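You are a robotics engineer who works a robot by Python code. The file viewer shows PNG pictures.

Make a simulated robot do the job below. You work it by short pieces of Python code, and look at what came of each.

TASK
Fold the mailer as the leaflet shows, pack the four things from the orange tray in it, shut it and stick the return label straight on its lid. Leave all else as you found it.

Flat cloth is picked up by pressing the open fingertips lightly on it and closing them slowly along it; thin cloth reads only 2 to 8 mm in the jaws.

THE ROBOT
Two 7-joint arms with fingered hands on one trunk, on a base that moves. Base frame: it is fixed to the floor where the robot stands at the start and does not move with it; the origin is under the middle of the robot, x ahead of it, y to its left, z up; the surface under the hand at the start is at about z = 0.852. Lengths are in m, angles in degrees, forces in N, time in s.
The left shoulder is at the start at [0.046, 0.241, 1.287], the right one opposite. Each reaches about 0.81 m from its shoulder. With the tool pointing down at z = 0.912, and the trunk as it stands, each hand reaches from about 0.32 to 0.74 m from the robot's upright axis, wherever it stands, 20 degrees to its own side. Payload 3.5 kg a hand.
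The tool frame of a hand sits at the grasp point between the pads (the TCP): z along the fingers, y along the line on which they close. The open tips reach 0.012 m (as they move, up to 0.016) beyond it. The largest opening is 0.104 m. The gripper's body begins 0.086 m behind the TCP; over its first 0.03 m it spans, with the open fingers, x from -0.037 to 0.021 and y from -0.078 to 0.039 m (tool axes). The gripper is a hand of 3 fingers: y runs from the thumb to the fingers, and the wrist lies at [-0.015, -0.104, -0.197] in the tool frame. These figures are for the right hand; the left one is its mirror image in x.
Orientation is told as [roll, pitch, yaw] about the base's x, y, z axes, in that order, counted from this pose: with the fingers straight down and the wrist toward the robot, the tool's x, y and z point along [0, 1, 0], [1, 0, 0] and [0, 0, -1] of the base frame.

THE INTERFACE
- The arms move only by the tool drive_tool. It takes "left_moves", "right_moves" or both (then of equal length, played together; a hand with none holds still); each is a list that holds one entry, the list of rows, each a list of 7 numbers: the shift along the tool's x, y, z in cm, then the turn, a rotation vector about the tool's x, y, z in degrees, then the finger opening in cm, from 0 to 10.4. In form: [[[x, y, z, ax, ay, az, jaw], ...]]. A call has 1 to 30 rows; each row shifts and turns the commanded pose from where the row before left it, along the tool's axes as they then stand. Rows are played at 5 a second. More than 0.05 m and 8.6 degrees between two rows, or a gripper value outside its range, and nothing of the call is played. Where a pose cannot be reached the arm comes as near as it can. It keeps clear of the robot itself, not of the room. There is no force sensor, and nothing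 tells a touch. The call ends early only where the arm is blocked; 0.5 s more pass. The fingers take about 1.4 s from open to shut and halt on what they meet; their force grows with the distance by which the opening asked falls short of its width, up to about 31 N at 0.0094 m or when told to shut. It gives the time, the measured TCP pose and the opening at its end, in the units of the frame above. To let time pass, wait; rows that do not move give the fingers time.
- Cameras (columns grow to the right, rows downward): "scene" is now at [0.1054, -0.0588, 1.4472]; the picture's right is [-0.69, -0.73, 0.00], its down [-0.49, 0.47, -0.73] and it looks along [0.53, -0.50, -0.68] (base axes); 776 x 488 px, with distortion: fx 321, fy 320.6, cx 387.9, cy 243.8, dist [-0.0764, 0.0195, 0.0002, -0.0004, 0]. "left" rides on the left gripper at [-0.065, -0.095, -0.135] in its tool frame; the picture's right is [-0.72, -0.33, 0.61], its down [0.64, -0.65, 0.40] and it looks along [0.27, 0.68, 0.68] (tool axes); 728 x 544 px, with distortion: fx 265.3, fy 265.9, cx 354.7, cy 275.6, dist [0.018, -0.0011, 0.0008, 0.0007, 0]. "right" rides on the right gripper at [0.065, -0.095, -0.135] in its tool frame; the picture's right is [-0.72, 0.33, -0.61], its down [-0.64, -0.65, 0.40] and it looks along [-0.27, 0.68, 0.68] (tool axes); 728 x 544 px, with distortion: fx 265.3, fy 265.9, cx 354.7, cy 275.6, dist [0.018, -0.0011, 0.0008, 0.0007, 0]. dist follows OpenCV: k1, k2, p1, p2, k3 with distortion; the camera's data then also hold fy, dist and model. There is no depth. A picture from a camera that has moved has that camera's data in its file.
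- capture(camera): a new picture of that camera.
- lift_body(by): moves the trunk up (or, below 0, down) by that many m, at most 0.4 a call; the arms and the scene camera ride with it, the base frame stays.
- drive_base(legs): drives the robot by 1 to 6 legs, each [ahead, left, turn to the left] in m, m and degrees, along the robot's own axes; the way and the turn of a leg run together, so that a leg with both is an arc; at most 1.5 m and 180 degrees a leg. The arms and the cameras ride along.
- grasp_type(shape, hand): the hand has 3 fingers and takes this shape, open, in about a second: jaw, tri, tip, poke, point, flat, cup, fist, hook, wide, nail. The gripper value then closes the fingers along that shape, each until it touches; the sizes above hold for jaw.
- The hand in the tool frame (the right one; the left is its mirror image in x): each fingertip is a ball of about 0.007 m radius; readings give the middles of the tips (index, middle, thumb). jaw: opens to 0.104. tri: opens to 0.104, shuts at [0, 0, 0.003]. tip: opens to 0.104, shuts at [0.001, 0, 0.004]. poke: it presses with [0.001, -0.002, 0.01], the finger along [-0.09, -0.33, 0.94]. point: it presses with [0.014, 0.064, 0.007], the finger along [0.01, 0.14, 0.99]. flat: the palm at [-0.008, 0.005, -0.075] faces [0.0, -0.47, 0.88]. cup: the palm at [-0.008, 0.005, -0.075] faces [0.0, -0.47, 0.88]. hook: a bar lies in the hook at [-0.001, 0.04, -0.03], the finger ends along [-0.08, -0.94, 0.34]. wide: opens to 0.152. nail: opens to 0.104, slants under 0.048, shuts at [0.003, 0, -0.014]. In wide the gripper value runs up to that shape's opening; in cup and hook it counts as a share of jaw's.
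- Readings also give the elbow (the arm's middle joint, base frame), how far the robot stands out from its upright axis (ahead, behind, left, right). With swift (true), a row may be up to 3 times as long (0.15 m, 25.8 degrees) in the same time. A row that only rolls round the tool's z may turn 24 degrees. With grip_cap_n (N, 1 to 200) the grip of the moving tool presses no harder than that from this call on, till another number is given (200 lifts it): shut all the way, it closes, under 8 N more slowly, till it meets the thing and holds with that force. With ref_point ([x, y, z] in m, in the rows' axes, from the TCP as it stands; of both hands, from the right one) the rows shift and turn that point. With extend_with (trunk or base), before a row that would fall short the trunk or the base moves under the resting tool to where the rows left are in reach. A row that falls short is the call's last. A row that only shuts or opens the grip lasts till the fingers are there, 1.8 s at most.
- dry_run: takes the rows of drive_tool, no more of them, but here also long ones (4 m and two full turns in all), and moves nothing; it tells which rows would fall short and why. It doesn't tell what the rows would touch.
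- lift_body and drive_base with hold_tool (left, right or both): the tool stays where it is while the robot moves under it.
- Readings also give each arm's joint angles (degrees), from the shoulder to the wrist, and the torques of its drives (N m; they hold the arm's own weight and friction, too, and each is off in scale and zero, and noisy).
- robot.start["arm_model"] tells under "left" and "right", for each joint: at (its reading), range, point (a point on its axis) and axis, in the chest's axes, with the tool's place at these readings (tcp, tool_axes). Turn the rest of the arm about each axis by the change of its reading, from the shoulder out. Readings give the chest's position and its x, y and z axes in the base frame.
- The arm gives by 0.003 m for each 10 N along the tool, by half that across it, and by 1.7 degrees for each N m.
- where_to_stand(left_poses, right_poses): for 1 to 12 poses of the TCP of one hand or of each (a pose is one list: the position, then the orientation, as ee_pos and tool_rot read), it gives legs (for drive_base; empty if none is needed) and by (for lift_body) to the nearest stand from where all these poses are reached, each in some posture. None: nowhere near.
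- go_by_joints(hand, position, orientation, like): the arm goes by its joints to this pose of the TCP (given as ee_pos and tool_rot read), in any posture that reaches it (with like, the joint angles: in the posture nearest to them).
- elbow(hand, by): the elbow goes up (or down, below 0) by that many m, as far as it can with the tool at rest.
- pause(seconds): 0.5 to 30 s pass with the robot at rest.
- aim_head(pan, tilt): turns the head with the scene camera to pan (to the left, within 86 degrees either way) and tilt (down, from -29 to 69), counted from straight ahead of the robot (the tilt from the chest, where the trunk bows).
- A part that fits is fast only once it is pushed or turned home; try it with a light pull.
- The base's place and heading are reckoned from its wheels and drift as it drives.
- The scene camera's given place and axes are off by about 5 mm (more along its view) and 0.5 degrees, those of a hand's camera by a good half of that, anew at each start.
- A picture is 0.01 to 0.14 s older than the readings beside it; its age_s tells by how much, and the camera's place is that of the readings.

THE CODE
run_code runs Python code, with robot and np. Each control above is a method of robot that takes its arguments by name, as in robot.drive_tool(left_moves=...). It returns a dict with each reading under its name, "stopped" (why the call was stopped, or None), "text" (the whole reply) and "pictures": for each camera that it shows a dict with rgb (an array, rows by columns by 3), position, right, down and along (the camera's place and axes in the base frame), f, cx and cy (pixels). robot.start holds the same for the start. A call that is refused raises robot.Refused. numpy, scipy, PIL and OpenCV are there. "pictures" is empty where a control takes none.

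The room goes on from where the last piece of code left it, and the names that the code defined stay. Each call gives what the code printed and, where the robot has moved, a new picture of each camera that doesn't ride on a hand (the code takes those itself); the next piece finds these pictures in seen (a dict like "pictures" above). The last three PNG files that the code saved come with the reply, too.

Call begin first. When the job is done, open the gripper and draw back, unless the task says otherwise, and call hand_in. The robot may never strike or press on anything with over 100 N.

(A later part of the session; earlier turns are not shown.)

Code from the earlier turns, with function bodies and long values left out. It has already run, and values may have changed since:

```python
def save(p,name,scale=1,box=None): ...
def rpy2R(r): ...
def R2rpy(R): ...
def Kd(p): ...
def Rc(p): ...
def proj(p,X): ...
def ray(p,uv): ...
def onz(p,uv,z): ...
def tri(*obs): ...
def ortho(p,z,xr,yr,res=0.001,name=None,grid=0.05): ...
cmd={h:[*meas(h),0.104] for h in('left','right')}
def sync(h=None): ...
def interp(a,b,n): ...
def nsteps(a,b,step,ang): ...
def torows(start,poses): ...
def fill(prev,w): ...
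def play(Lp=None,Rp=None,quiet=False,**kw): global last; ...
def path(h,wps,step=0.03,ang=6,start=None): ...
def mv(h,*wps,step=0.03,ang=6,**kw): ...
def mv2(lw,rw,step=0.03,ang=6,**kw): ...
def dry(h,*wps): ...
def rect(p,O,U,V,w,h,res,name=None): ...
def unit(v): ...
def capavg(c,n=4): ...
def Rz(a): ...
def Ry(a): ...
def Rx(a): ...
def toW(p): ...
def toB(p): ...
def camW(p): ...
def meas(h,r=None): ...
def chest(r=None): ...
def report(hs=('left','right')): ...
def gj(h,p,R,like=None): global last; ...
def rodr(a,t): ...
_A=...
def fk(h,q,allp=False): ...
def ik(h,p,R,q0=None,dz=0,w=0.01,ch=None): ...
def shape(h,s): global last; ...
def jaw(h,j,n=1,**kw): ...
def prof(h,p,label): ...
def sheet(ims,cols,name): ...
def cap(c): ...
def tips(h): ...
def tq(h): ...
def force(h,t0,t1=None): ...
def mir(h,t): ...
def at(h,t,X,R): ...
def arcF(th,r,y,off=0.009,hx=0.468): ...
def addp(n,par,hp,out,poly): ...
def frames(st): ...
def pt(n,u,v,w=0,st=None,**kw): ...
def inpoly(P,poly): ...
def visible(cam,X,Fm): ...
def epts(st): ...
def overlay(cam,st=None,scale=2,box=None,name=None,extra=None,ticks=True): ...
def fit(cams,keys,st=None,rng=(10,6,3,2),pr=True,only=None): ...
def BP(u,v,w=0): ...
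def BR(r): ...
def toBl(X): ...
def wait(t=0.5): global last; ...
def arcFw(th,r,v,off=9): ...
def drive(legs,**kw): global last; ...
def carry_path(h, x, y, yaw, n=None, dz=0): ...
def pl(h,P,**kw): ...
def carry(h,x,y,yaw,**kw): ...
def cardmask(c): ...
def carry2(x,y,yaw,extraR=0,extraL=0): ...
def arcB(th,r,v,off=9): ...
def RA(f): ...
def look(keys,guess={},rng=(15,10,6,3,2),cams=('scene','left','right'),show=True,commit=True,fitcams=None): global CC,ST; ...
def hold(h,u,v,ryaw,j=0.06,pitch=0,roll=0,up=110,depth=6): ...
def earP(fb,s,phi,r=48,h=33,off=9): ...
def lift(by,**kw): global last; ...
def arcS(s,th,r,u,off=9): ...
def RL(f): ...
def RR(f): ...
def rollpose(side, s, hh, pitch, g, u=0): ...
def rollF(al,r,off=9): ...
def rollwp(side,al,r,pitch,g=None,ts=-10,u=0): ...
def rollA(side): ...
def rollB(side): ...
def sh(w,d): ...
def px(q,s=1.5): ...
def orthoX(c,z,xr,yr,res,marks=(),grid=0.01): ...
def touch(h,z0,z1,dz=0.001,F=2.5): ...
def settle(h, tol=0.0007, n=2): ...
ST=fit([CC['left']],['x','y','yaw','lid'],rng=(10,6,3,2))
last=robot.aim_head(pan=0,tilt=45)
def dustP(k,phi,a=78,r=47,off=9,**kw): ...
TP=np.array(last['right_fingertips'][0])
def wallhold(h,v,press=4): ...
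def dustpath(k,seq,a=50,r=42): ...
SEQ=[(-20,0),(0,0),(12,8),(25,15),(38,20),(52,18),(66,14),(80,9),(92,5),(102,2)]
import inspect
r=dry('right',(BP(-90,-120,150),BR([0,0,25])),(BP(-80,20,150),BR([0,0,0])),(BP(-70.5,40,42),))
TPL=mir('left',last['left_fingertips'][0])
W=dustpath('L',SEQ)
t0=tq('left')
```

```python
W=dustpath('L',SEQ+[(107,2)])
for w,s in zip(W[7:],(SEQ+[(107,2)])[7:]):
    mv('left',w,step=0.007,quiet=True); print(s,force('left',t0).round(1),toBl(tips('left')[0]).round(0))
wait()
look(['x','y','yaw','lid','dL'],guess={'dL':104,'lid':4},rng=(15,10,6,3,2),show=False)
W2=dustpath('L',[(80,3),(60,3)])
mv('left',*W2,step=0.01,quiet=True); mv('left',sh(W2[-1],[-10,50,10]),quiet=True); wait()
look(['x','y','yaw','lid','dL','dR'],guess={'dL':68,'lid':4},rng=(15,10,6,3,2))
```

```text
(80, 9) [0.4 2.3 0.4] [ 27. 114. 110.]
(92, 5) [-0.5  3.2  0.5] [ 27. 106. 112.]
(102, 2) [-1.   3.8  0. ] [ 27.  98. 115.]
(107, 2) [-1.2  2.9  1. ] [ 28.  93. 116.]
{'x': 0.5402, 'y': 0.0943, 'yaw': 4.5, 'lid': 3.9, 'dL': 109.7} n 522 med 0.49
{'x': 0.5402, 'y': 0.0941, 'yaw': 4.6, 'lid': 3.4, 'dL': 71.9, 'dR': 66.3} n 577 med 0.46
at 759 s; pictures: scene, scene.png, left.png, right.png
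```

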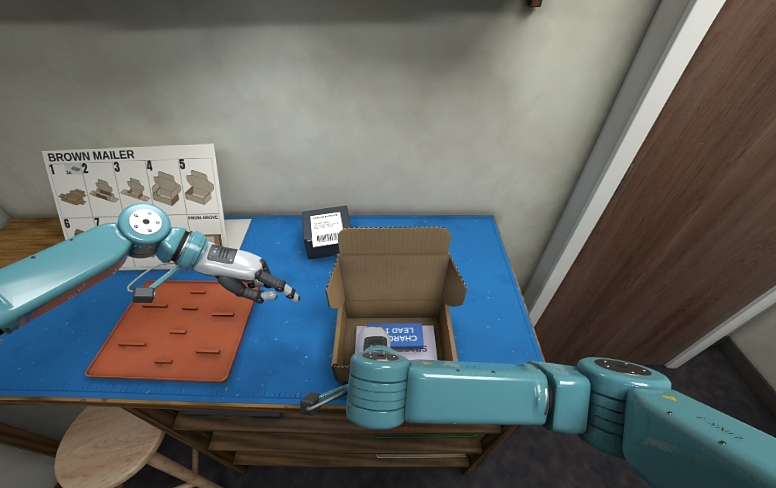

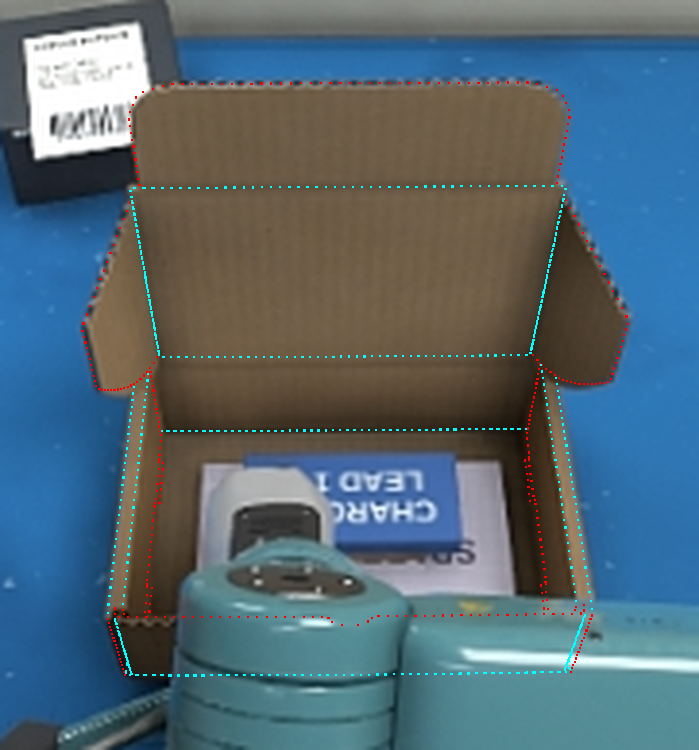

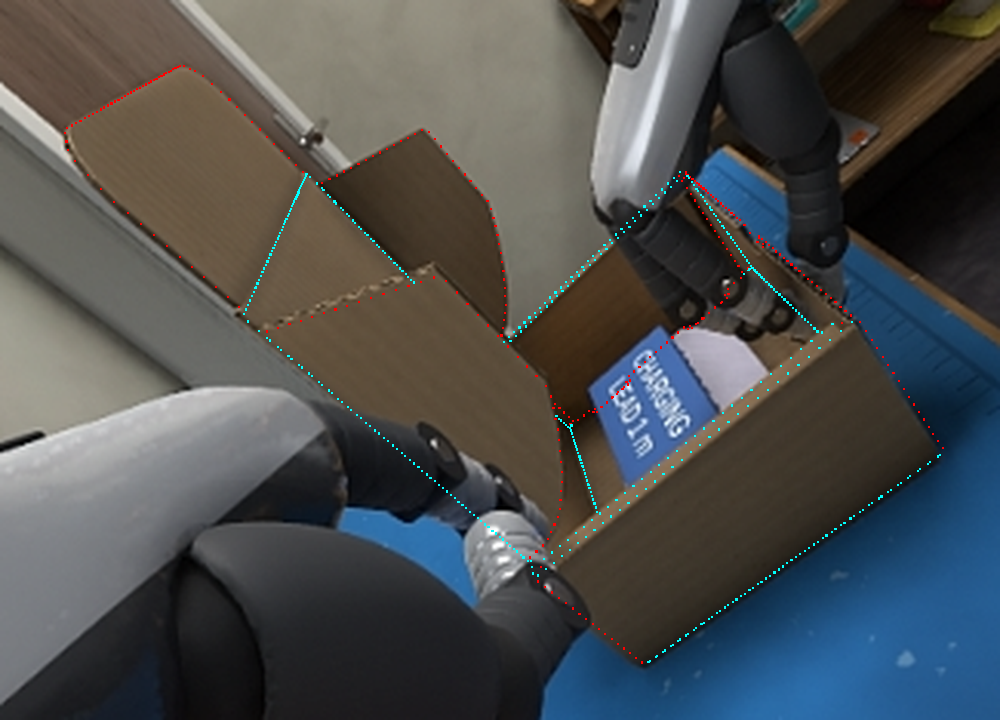

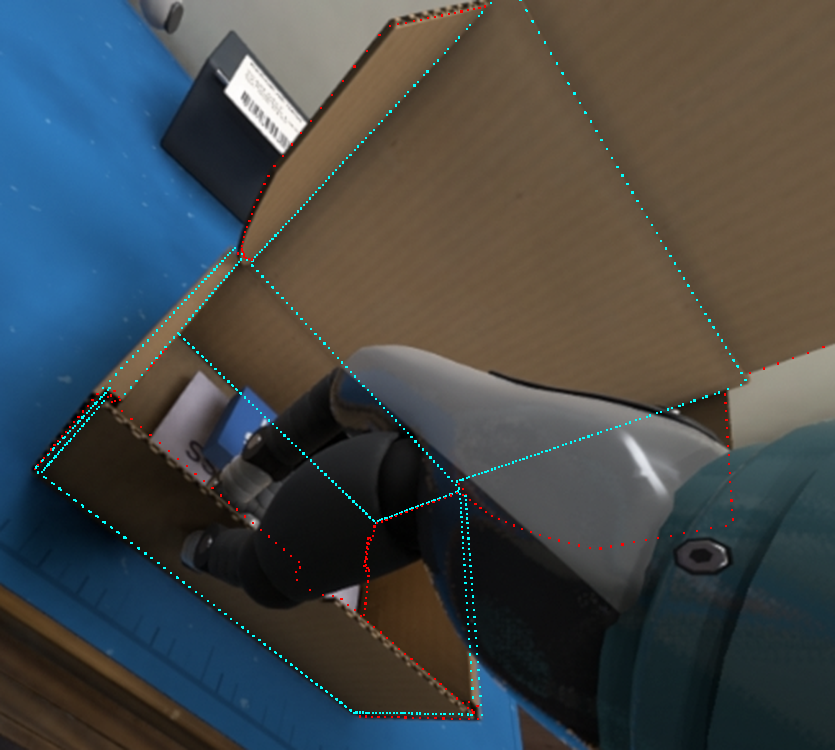

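```python
mv('right',(cmd['right'][0]+[0,0,0.004],),step=0.002,quiet=True)
jaw('right',0.03,quiet=True); wait()
mv('right',(BP(-72,40,110),),step=0.015,quiet=True)
mv('right',(BP(-75,0,200),BR([0,-10,0]),0.04),quiet=True); wait()
look(['x','y','yaw','lid','T'],rng=(6,3,2),show=False)
def tuckW(T,l,lead,r=45,v=0):
    return (pt('T',270.5+r,v,0,lid=l,T=T),BR([0,-(l+T+lead),0]))
TS=[(0,3.4,8),(6,5,12),(15,5,10),(30,5,6),(45,5,2),(60,5,-2),(75,5,-6),(90,4,-10),(104,3,-13)]
WT=[tuckW(*s) for s in TS]
for w in WT: print(toBl(w[0]).round(0),ik('right',w[0],w[1],q0=np.array(last['right_joint angles'])))
pre=(WT[0][0]+WT[0][1]@[0,0,-0.055],WT[0][1])
r=dry('right',(BP(-50,0,305),WT[0][1]),pre,*WT)
print(_A['right'][5])
```

```text
{'x': 0.5401, 'y': 0.0939, 'yaw': 4.6, 'lid': 3.5, 'T': -1.0} n 590 med 0.47
[ 67.  -0. 246.] (array([ 86.,  17., -86., 109.,  35., -93.,  88.]), np.float64(0.0), np.float64(0.0), array([ 0.46, -0.21,  1.26]))
[ 57.  -0. 245.] (array([ 85.,  17., -94., 116.,  21., -97.,  96.]), np.float64(0.0), np.float64(0.0), array([ 0.46, -0.21,  1.26]))
[ 50.  -0. 244.] (array([  59.,   15.,  -74.,  119.,   -7., -101.,   73.]), np.float64(0.0), np.float64(0.0), array([ 0.42, -0.2 ,  1.14]))
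[ 39.   0. 239.] (array([ 39.,  12., -67., 121., -34., -91.,  61.]), np.float64(0.0), np.float64(0.0), array([ 0.35, -0.19,  1.06]))
[ 31.  -0. 231.] (array([ 42.,  17., -79., 119., -47., -91.,  74.]), np.float64(0.0), np.float64(0.0), array([ 0.36, -0.21,  1.07]))
[ 24.  -0. 221.] (array([ 41.,  18., -86., 113., -62., -89.,  84.]), np.float64(0.1), np.float64(0.0), array([ 0.35, -0.22,  1.06]))
[ 20.  -0. 210.] (array([ 37.,  17., -88., 104., -77., -87.,  93.]), np.float64(0.0), np.float64(0.0), array([ 0.33, -0.21,  1.05]))
[ 21.   0. 199.] (array([ 35.,  15., -88.,  92., -90., -88., 103.]), np.float64(0.0), np.float64(0.0), array([ 0.32, -0.2 ,  1.04]))
[ 25.   0. 189.] (array([  32.,   11.,  -85.,   78., -103.,  -90.,  114.]), np.float64(0.0), np.float64(0.0), array([ 0.31, -0.18,  1.03]))
every row is in reach
right fingertips at the last pose, as now bent (base frame): [[0.292, -0.527, 1.072], [0.285, -0.543, 1.072], [0.292, -0.535, 1.017]]
[[ -66.  170.]
 [ -23.  147.]
 [-147.  147.]
 [   2.  144.]
 [-164.  164.]
 [-115.  115.]
 [-172.  172.]]
at 765 s; pictures: scene
```

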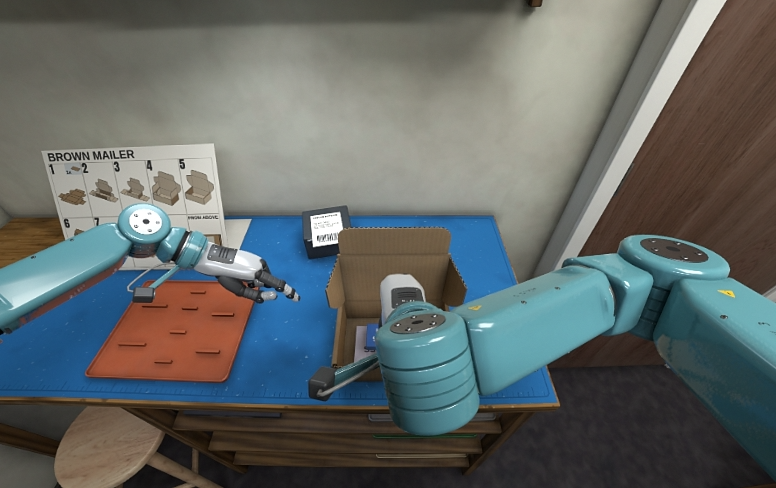

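```python
TS=[(-1,3.5,8),(6,5,12),(15,5,10),(30,5,5),(45,5,0),(60,5,-5),(75,5,-11),(90,4,-16),(102,3,-20)]
WT=[tuckW(*s) for s in TS]
pre=(WT[0][0]+WT[0][1]@[0,0,-0.055],WT[0][1])
mv('right',(BP(-50,0,305),WT[0][1],0.04),pre,quiet=True)
mv('right',WT[0],step=0.012); wait()
print(toBl(tips('right')).round(0))
look(['x','y','yaw','lid','T'],rng=(6,3,2),commit=False)
```

```text
right pos [0.6065 0.0979 1.1006] rpy [  0.2 -10.5   4.5] gap 0.0379 err mm [-0.4 -1.3 -0.5] deg [ 0.2  0.  -0.1] q [96.5, 17.1, -96.9, 108.1, 42.9, -85.7, 95.3]
[[ 94.   4. 247.]
 [ 94. -13. 246.]
 [ 40.  -2. 238.]]
{'x': 0.541, 'y': 0.094, 'yaw': 4.4, 'lid': 4.4, 'T': -2.2} n 576 med 0.48
at 769 s; pictures: scene, scene.png, left.png, right.png
```

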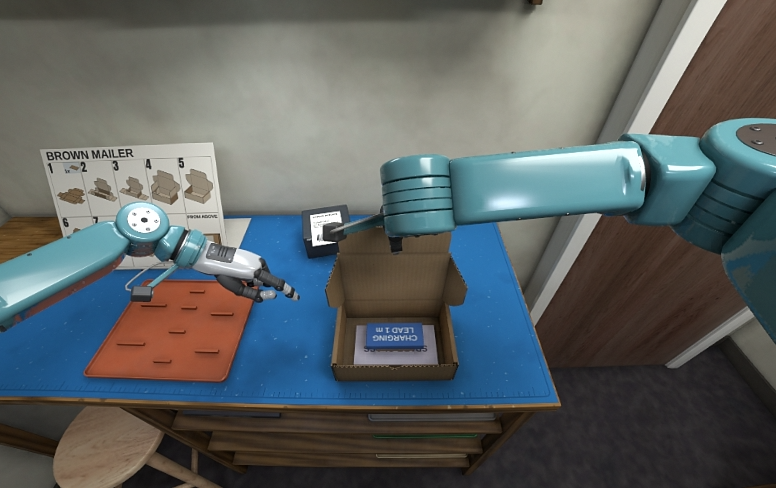

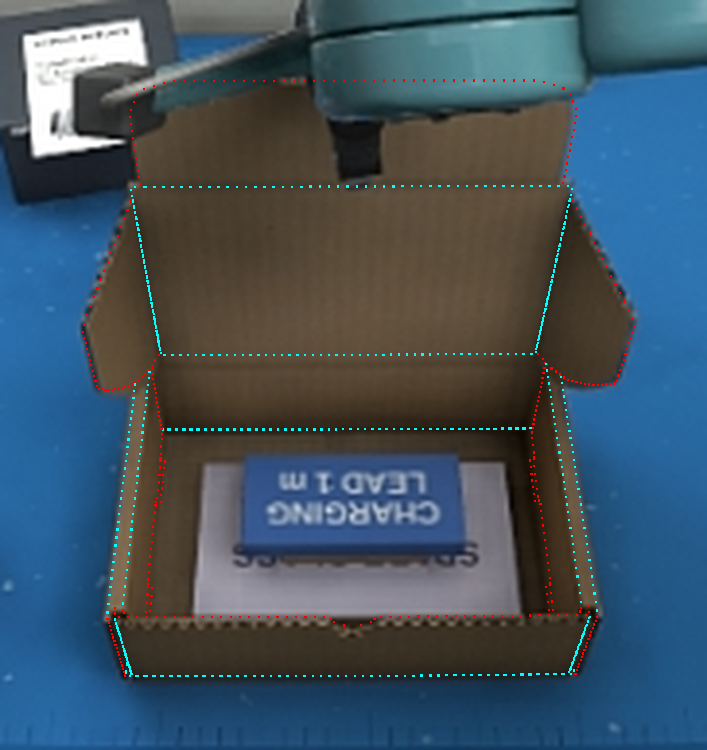

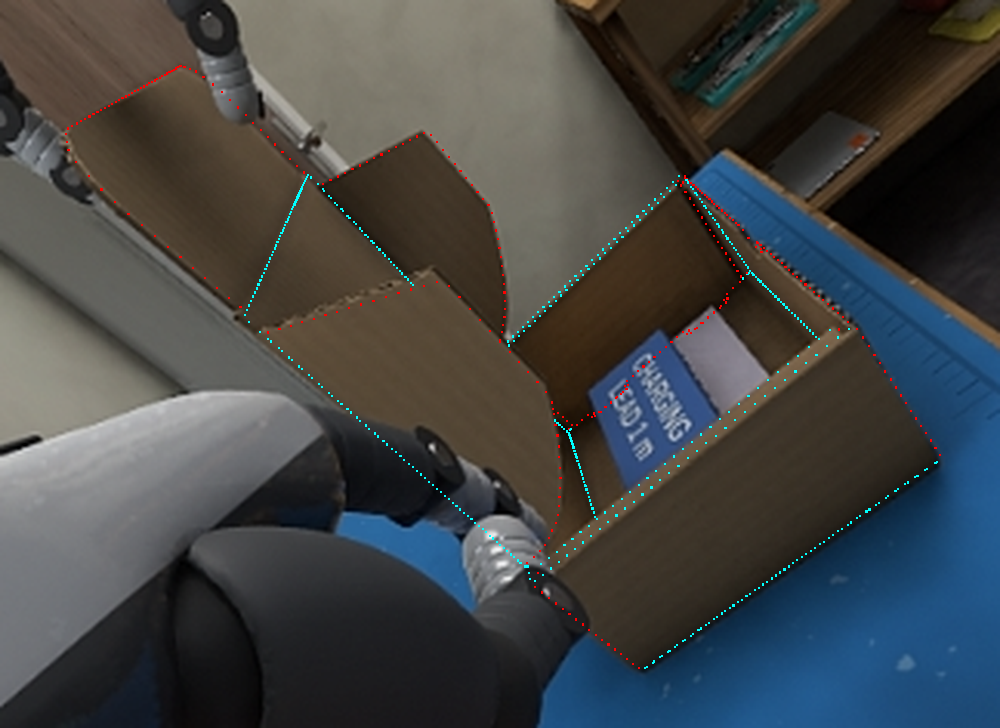

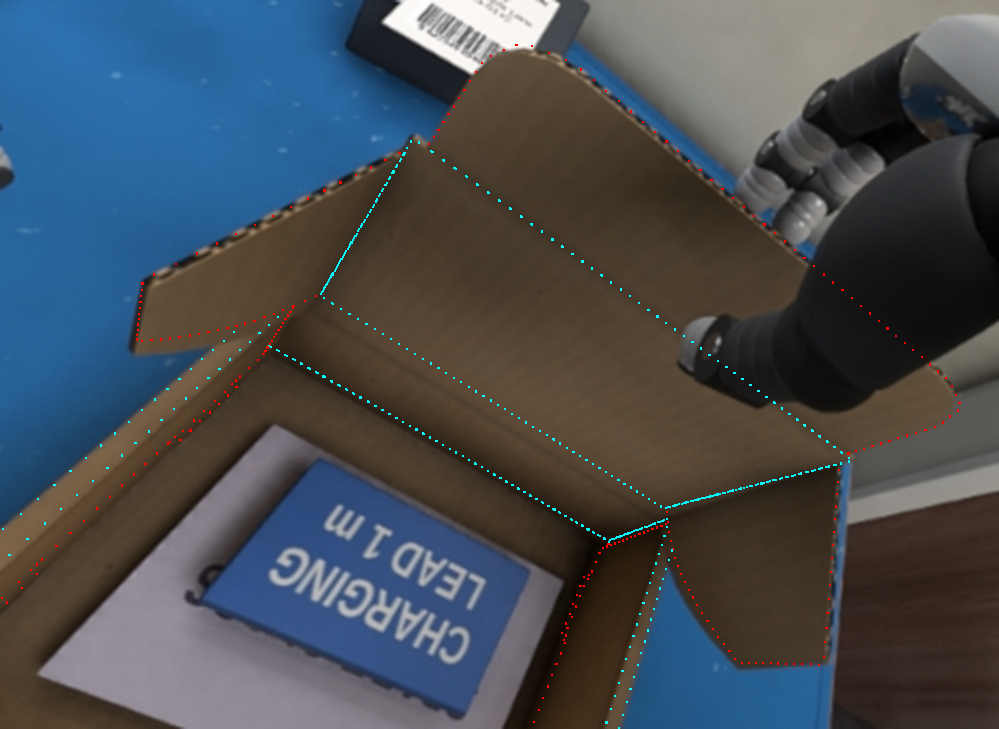

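```python
jaw('right',0.0,grip_cap_n=14,quiet=True); wait(); t0=tq('right'); print(toBl(tips('right')).round(0),last['right_finger_gap'])
for w,s in zip(WT[1:5],TS[1:5]):
    mv('right',w,step=0.005,ang=4,quiet=True); print(s,force('right',t0).round(1),last['right_finger_gap'])
look(['x','y','yaw','lid','T'],guess={'T':45,'lid':5},rng=(15,10,6,3,2))
```

```text
[[ 71.   1. 242.]
 [ 71. -12. 243.]
 [ 58.  -2. 242.]] 0.0014
(6, 5, 12) [-0.8  0.4  1.5] 0.0013
(15, 5, 10) [0.1 0.2 1.3] 0.0007
(30, 5, 5) [2.4 2.7 6.3] 0.0004
(45, 5, 0) [ 7.4  3.6 14. ] 0.002
{'x': 0.5445, 'y': 0.0947, 'yaw': 5.4, 'lid': 13.0, 'T': 17.3} n 444 med 0.49
at 778 s; pictures: scene, scene.png, left.png, right.png
```

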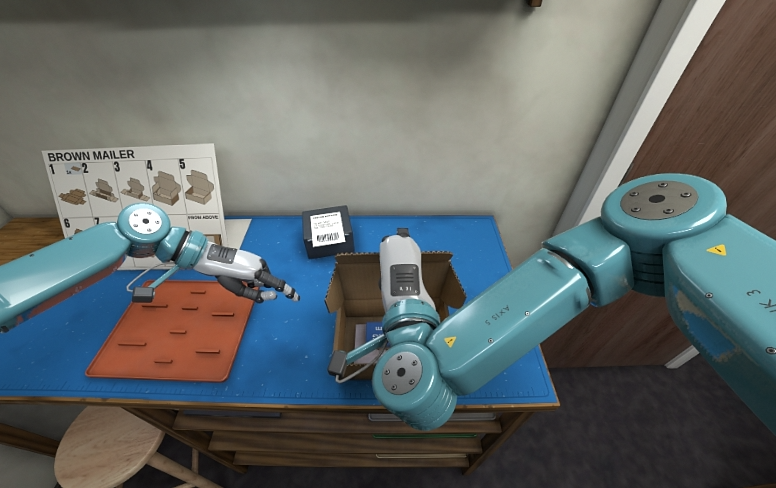

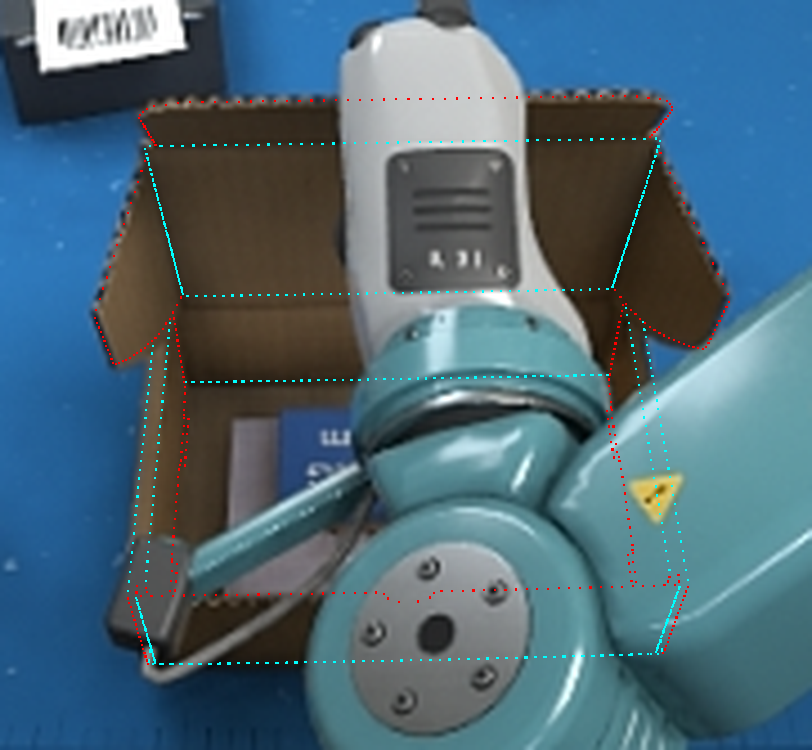

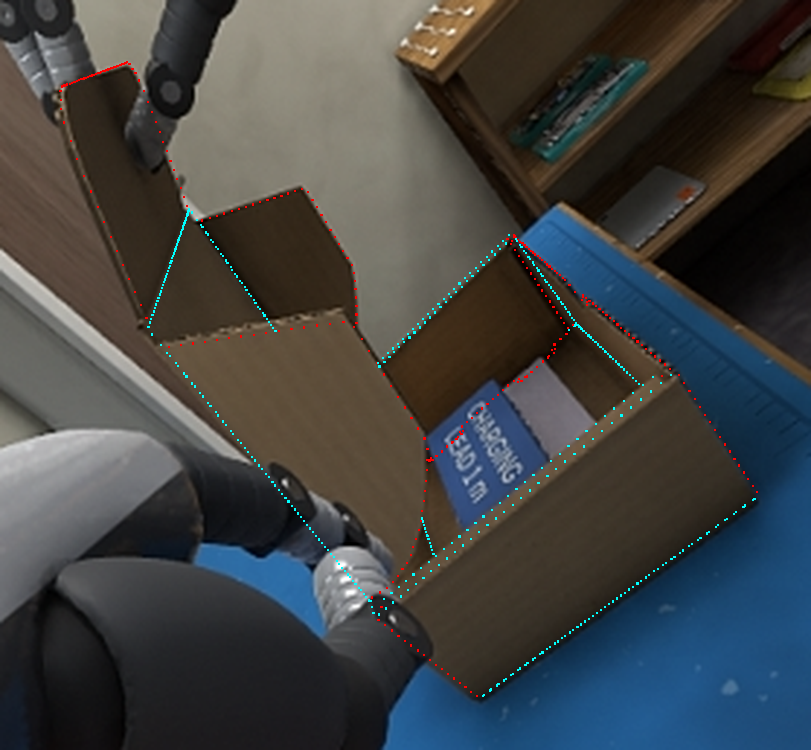

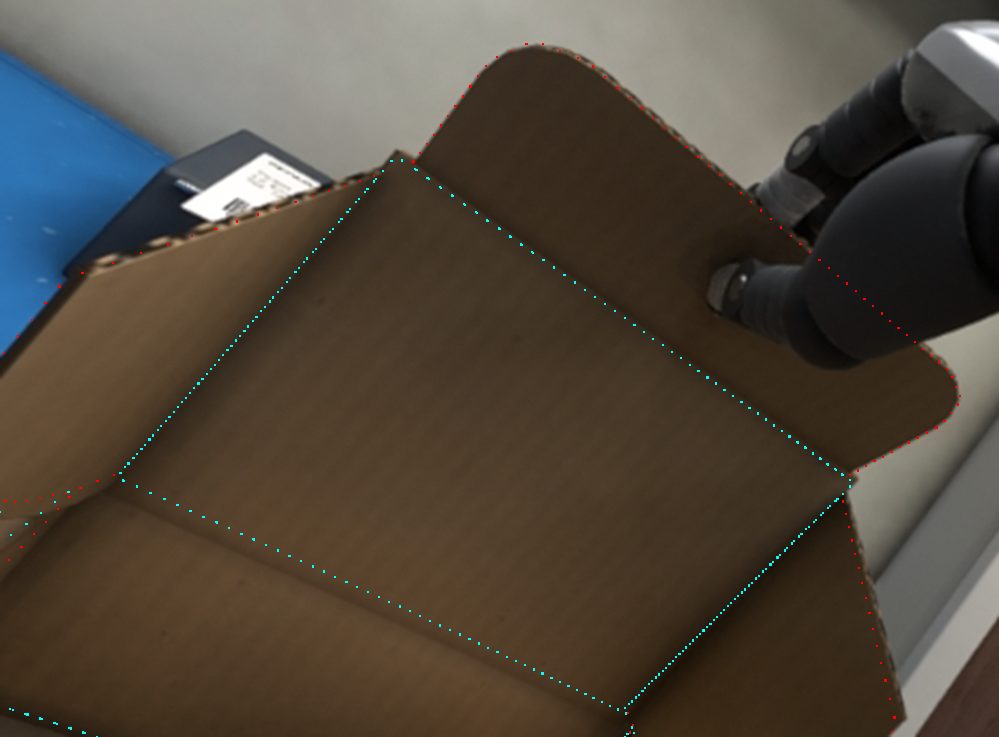

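```python
report(['right'])
look(['x','y','yaw','lid','T','B'],rng=(6,3,2),show=False)
def toP(n,X,**kw):
    R,t=frames({**ST,**kw})[n]; return (np.array(X)-t)@R*1000
print(toP('T',tips('right')).round(1), toBl(tips('right')).round(0))
print(toBl(pt('T',270.5,0,0)),toBl(pt('lid',137,0,0)))
print(last['right_fingertips'])
```

```text
right pos [0.5688 0.0963 1.0908] rpy [  0.2 -50.2   4.5] gap 0.002 err mm [-1.7 -0.   4.8] deg [ 0.1 -0.2  0. ] q [87.6, 8.6, -119.4, 120.3, -8.0, -113.7, 116.1]
{'x': 0.545, 'y': 0.0946, 'yaw': 5.4, 'lid': 5.4, 'T': 22.7, 'B': 93.0} n 453 med 0.49
[[311.1   6.4  -5.8]
 [312.2 -11.3  -7.3]
 [308.5  -1.1   6.4]] [[ 30.   6. 237.]
 [ 31. -11. 239.]
 [ 21.  -1. 229.]]
[ 46.3826  -0.     199.6929] [65.7668 -0.     67.6077]
[[0.0071, 0.0054, 0.0039], [-0.0106, 0.0074, 0.0035], [-0.0005, -0.0069, 0.0025]]
at 778 s; pictures: none, as the robot has not moved
```

```python
ST.update(B=90,lid=10)
look(['x','y','yaw','lid','T'],rng=(6,3,2),show=False)
print(toBl(cmd['right'][0]).round(0))
for s in [(52,5,0),(60,5,-3)]:
    w=tuckW(*s,r=44); print(toBl(w[0]).round(0))
    mv('right',w,step=0.004,ang=3,quiet=True); wait(); report(['right'])
look(['x','y','yaw','lid','T'],guess={'T':55,'lid':6},rng=(25,15,10,6,3,2))
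print(toP('T',tips('right')).round(1))
```

```text
{'x': 0.5448, 'y': 0.0945, 'yaw': 5.6, 'lid': 10.2, 'T': 19.9} n 436 med 0.49
[ 26.  -1. 231.]
[ 21.  -0. 225.]
right pos [0.5633 0.0986 1.0848] rpy [  0.3 -57.1   5.2] gap 0.0013 err mm [-2.2  2.1  5.1] deg [ 0.2 -0.1 -0.1] q [80.3, 9.3, -120.2, 117.5, -22.6, -115.5, 111.6]
[ 18.  -0. 219.]
right pos [0.5612 0.0976 1.0782] rpy [  1.1 -62.3   4.9] gap 0.0013 err mm [-1.4  1.4  3.9] deg [ 0.5 -0.3  0.3] q [74.7, 10.2, -120.0, 114.5, -33.7, -115.4, 108.5]
{'x': 0.5448, 'y': 0.0943, 'yaw': 5.2, 'lid': 8.1, 'T': 45.4} n 497 med 0.49
[[308.7   3.7  -4.1]
 [310.4  -9.3  -4.8]
 [307.7   1.7   8.2]]
at 781 s; pictures: scene, scene.png, left.png, right.png
```

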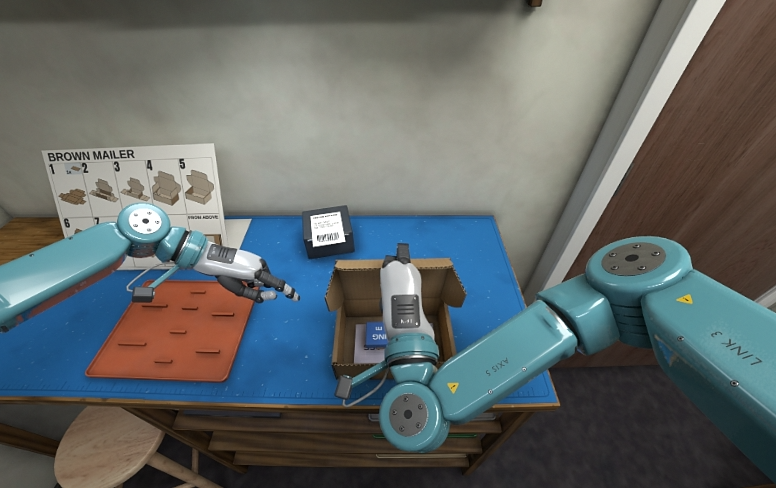

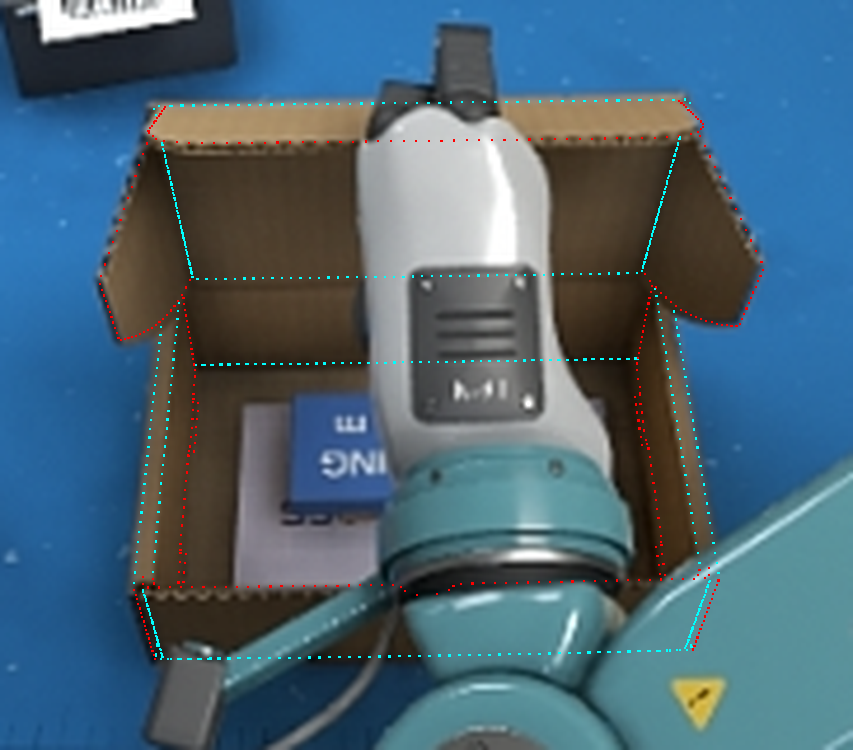

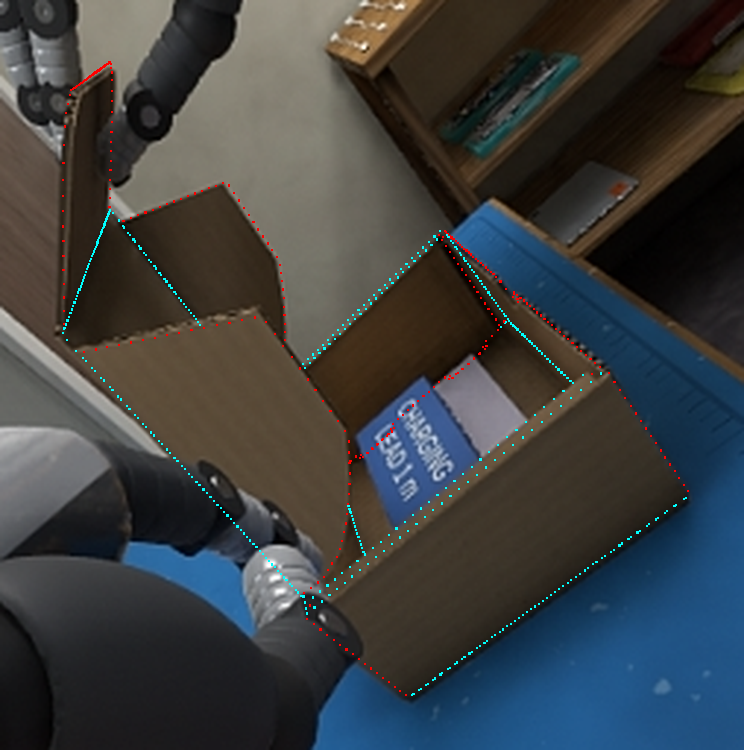

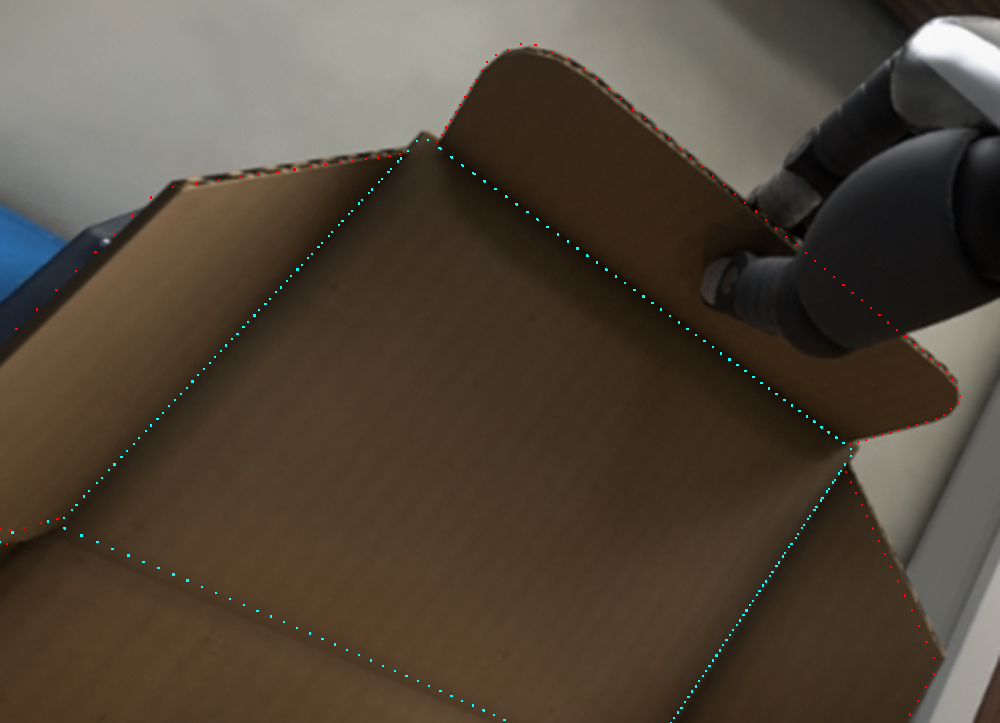

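```python
last=robot.elbow(hand='right',by=-0.08); print(last['stopped'],last['right_elbow']); report(['right'])
for s in [(75,5,-10),(90,4,-16),(102,3,-20)]:
    w=tuckW(*s,r=43); print(toBl(w[0]).round(0))
    mv('right',w,step=0.004,ang=3,quiet=True); report(['right'])
wait()
look(['x','y','yaw','lid','T'],guess={'T':95,'lid':4},rng=(25,15,10,6,3,2))
print(toP('T',tips('right')).round(1))
```

```text
None [-0.0097, -0.7212, 1.1101]
right pos [0.5607 0.0977 1.0783] rpy [  0.8 -62.    4.9] gap 0.0011 err mm [-1.8  1.5  4. ] deg [0.4 0.  0. ] q [54.8, 17.2, -100.3, 114.5, -51.5, -100.5, 91.4]
[ 15.   0. 208.]
right pos [0.5585 0.097  1.0692] rpy [  0.7 -70.1   4.6] gap 0.0011 err mm [-1.5  1.3  6. ] deg [ 0.2 -0.1  0.1] q [50.6, 16.4, -101.7, 107.4, -63.2, -99.4, 95.0]
[ 17.   0. 198.]
right pos [0.5596 0.0969 1.0573] rpy [  2.  -78.2   3.4] gap 0.0002 err mm [-2.2  1.   4.4] deg [ 0.4 -0.2  0.2] q [46.9, 15.3, -101.8, 98.4, -73.8, -98.1, 100.9]
[ 21.   0. 190.]
right pos [0.5626 0.0972 1.0495] rpy [  2.5 -85.2   3.2] gap 0.0 err mm [-2.8  1.   4.6] deg [ 0.2 -0.2  0.5] q [46.0, 13.1, -103.4, 89.3, -80.1, -99.8, 106.9]
{'x': 0.5447, 'y': 0.0947, 'yaw': 5.6, 'lid': 3.7, 'T': 95.6} n 534 med 0.46
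[[308.7   3.5  -4. ]
 [309.6 -10.   -4.3]
 [312.5  -0.9   9. ]]
at 785 s; pictures: scene, scene.png, left.png, right.png
```

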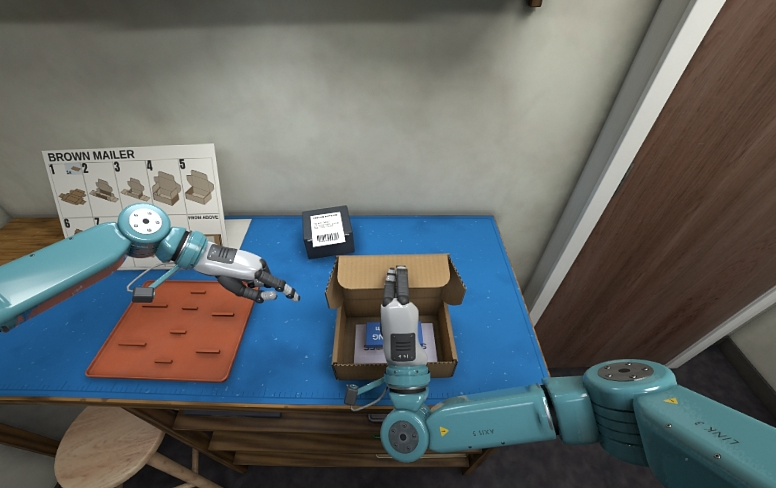

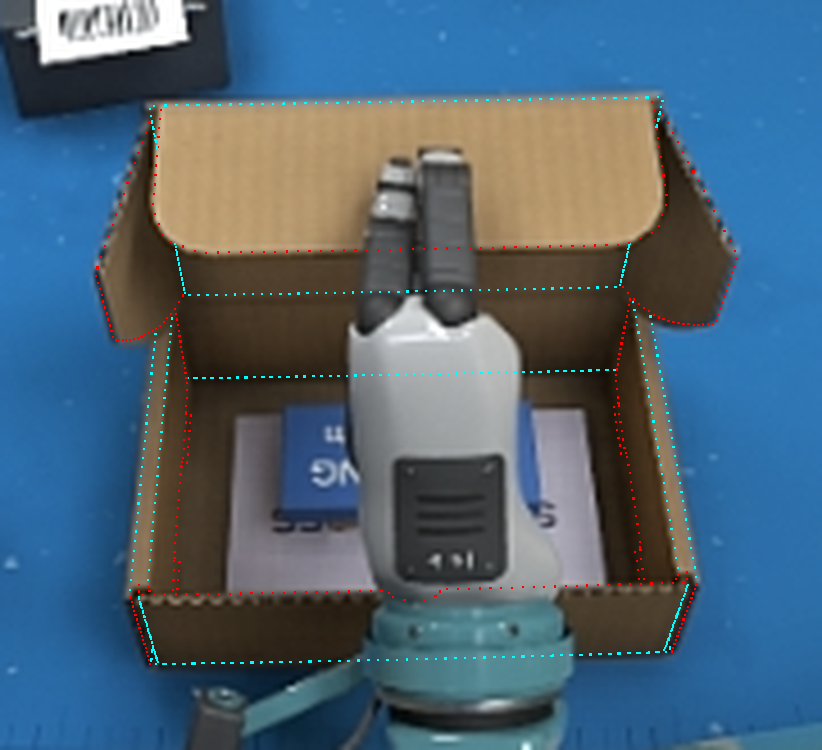

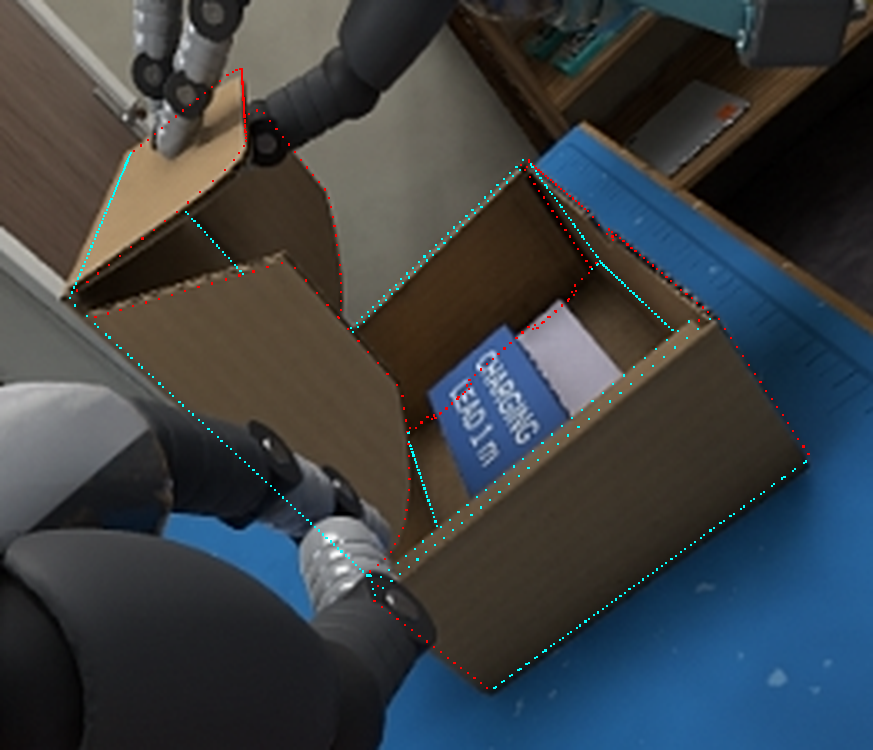

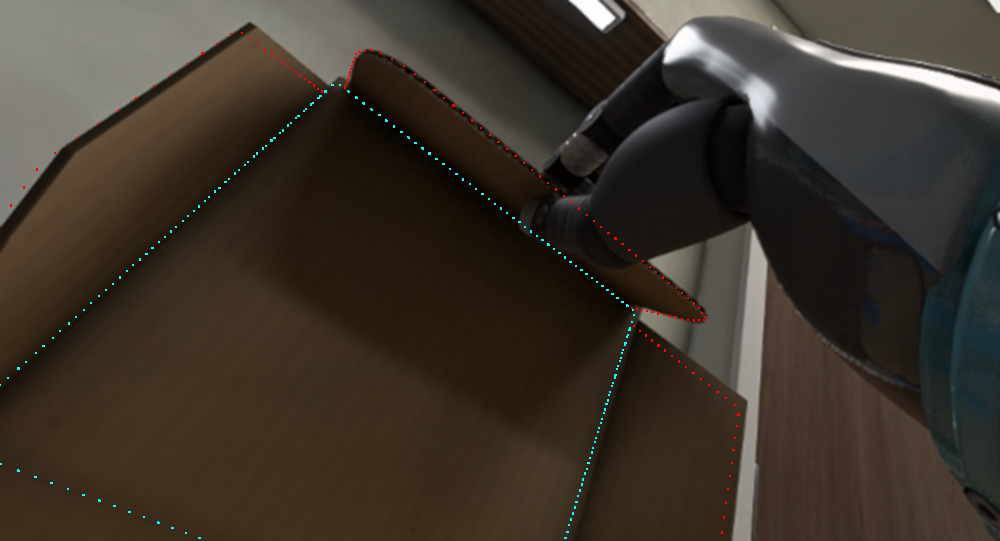

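```python
for s in [(85,4,-12),(66,4,-2)]:
    mv('right',tuckW(*s,r=43),step=0.006,ang=4,quiet=True)
jaw('right',0.04,quiet=True); wait()
p,R,_=cmd['right']
mv('right',(p+R@[0,0,-0.07],),step=0.015,quiet=True)
mv('right',(BP(-70,-120,250),BR([0,-40,25])),quiet=True); wait()
look(['x','y','yaw','lid','T','dL','dR'],guess={'T':60,'lid':4},rng=(25,15,10,6,3,2))
report()
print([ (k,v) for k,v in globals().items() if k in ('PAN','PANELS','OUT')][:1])
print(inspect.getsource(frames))
```

```text
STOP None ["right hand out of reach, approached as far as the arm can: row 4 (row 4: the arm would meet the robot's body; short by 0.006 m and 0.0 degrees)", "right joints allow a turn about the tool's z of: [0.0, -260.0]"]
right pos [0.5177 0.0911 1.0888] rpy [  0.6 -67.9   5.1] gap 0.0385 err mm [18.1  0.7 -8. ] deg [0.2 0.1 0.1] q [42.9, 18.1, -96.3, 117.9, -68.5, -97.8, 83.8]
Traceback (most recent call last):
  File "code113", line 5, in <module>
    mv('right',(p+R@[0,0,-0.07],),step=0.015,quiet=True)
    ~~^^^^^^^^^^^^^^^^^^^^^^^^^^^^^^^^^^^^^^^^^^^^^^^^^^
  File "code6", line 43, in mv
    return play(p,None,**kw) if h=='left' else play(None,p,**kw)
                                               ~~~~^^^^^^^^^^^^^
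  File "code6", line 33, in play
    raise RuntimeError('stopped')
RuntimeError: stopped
at 791 s; pictures: scene
```

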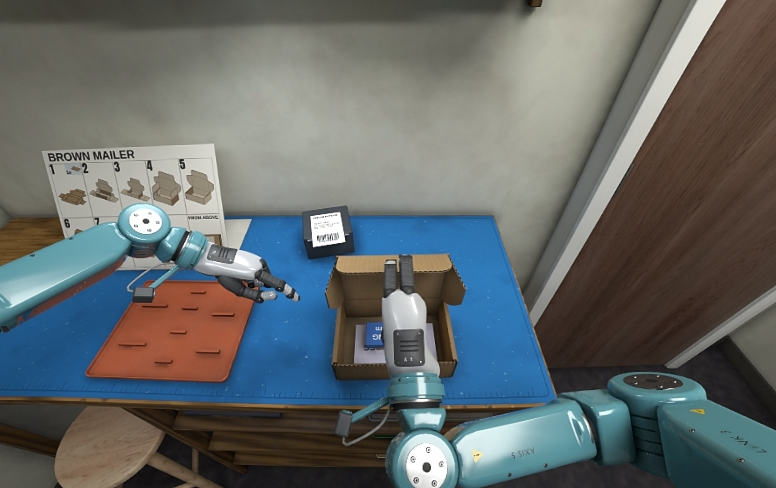

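```python
print(toBl(tips('right')).round(0))
w1=(BP(-28,-60,240),BR([0,-58,12])); w2=(BP(-40,-170,220),BR([0,-35,45]))
r=dry('right',w1,w2)
if 'every row' in r['text']: mv('right',w1,w2,quiet=True)
wait()
look(['x','y','yaw','lid','T','dL','dR'],guess={'T':60,'lid':4},rng=(25,15,10,6,3,2))
report()
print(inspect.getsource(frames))
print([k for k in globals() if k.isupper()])
```

```text
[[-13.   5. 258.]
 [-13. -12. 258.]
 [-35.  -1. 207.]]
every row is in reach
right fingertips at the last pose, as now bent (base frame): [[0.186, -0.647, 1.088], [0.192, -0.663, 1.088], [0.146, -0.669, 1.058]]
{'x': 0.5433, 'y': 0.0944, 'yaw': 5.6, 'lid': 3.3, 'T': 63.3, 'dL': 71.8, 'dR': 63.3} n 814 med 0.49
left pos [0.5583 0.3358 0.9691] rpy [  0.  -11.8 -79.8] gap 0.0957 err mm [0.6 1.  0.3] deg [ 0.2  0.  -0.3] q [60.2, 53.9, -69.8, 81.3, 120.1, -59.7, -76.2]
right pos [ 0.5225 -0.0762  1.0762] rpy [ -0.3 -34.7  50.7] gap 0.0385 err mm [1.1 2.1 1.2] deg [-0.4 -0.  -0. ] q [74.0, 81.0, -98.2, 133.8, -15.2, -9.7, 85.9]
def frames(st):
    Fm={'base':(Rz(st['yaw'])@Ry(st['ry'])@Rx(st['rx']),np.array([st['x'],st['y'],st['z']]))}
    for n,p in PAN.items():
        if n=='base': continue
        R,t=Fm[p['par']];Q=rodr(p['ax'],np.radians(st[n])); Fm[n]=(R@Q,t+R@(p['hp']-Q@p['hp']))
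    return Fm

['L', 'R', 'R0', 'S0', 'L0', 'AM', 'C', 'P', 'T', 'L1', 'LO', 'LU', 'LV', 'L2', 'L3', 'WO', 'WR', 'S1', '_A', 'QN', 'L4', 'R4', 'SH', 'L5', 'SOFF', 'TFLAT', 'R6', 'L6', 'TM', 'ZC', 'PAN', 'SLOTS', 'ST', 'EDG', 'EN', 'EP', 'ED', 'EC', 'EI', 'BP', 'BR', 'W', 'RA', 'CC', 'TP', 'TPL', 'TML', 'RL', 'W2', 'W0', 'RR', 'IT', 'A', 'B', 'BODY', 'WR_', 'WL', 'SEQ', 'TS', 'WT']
at 794 s; pictures: scene, scene.png, left.png, right.png
```

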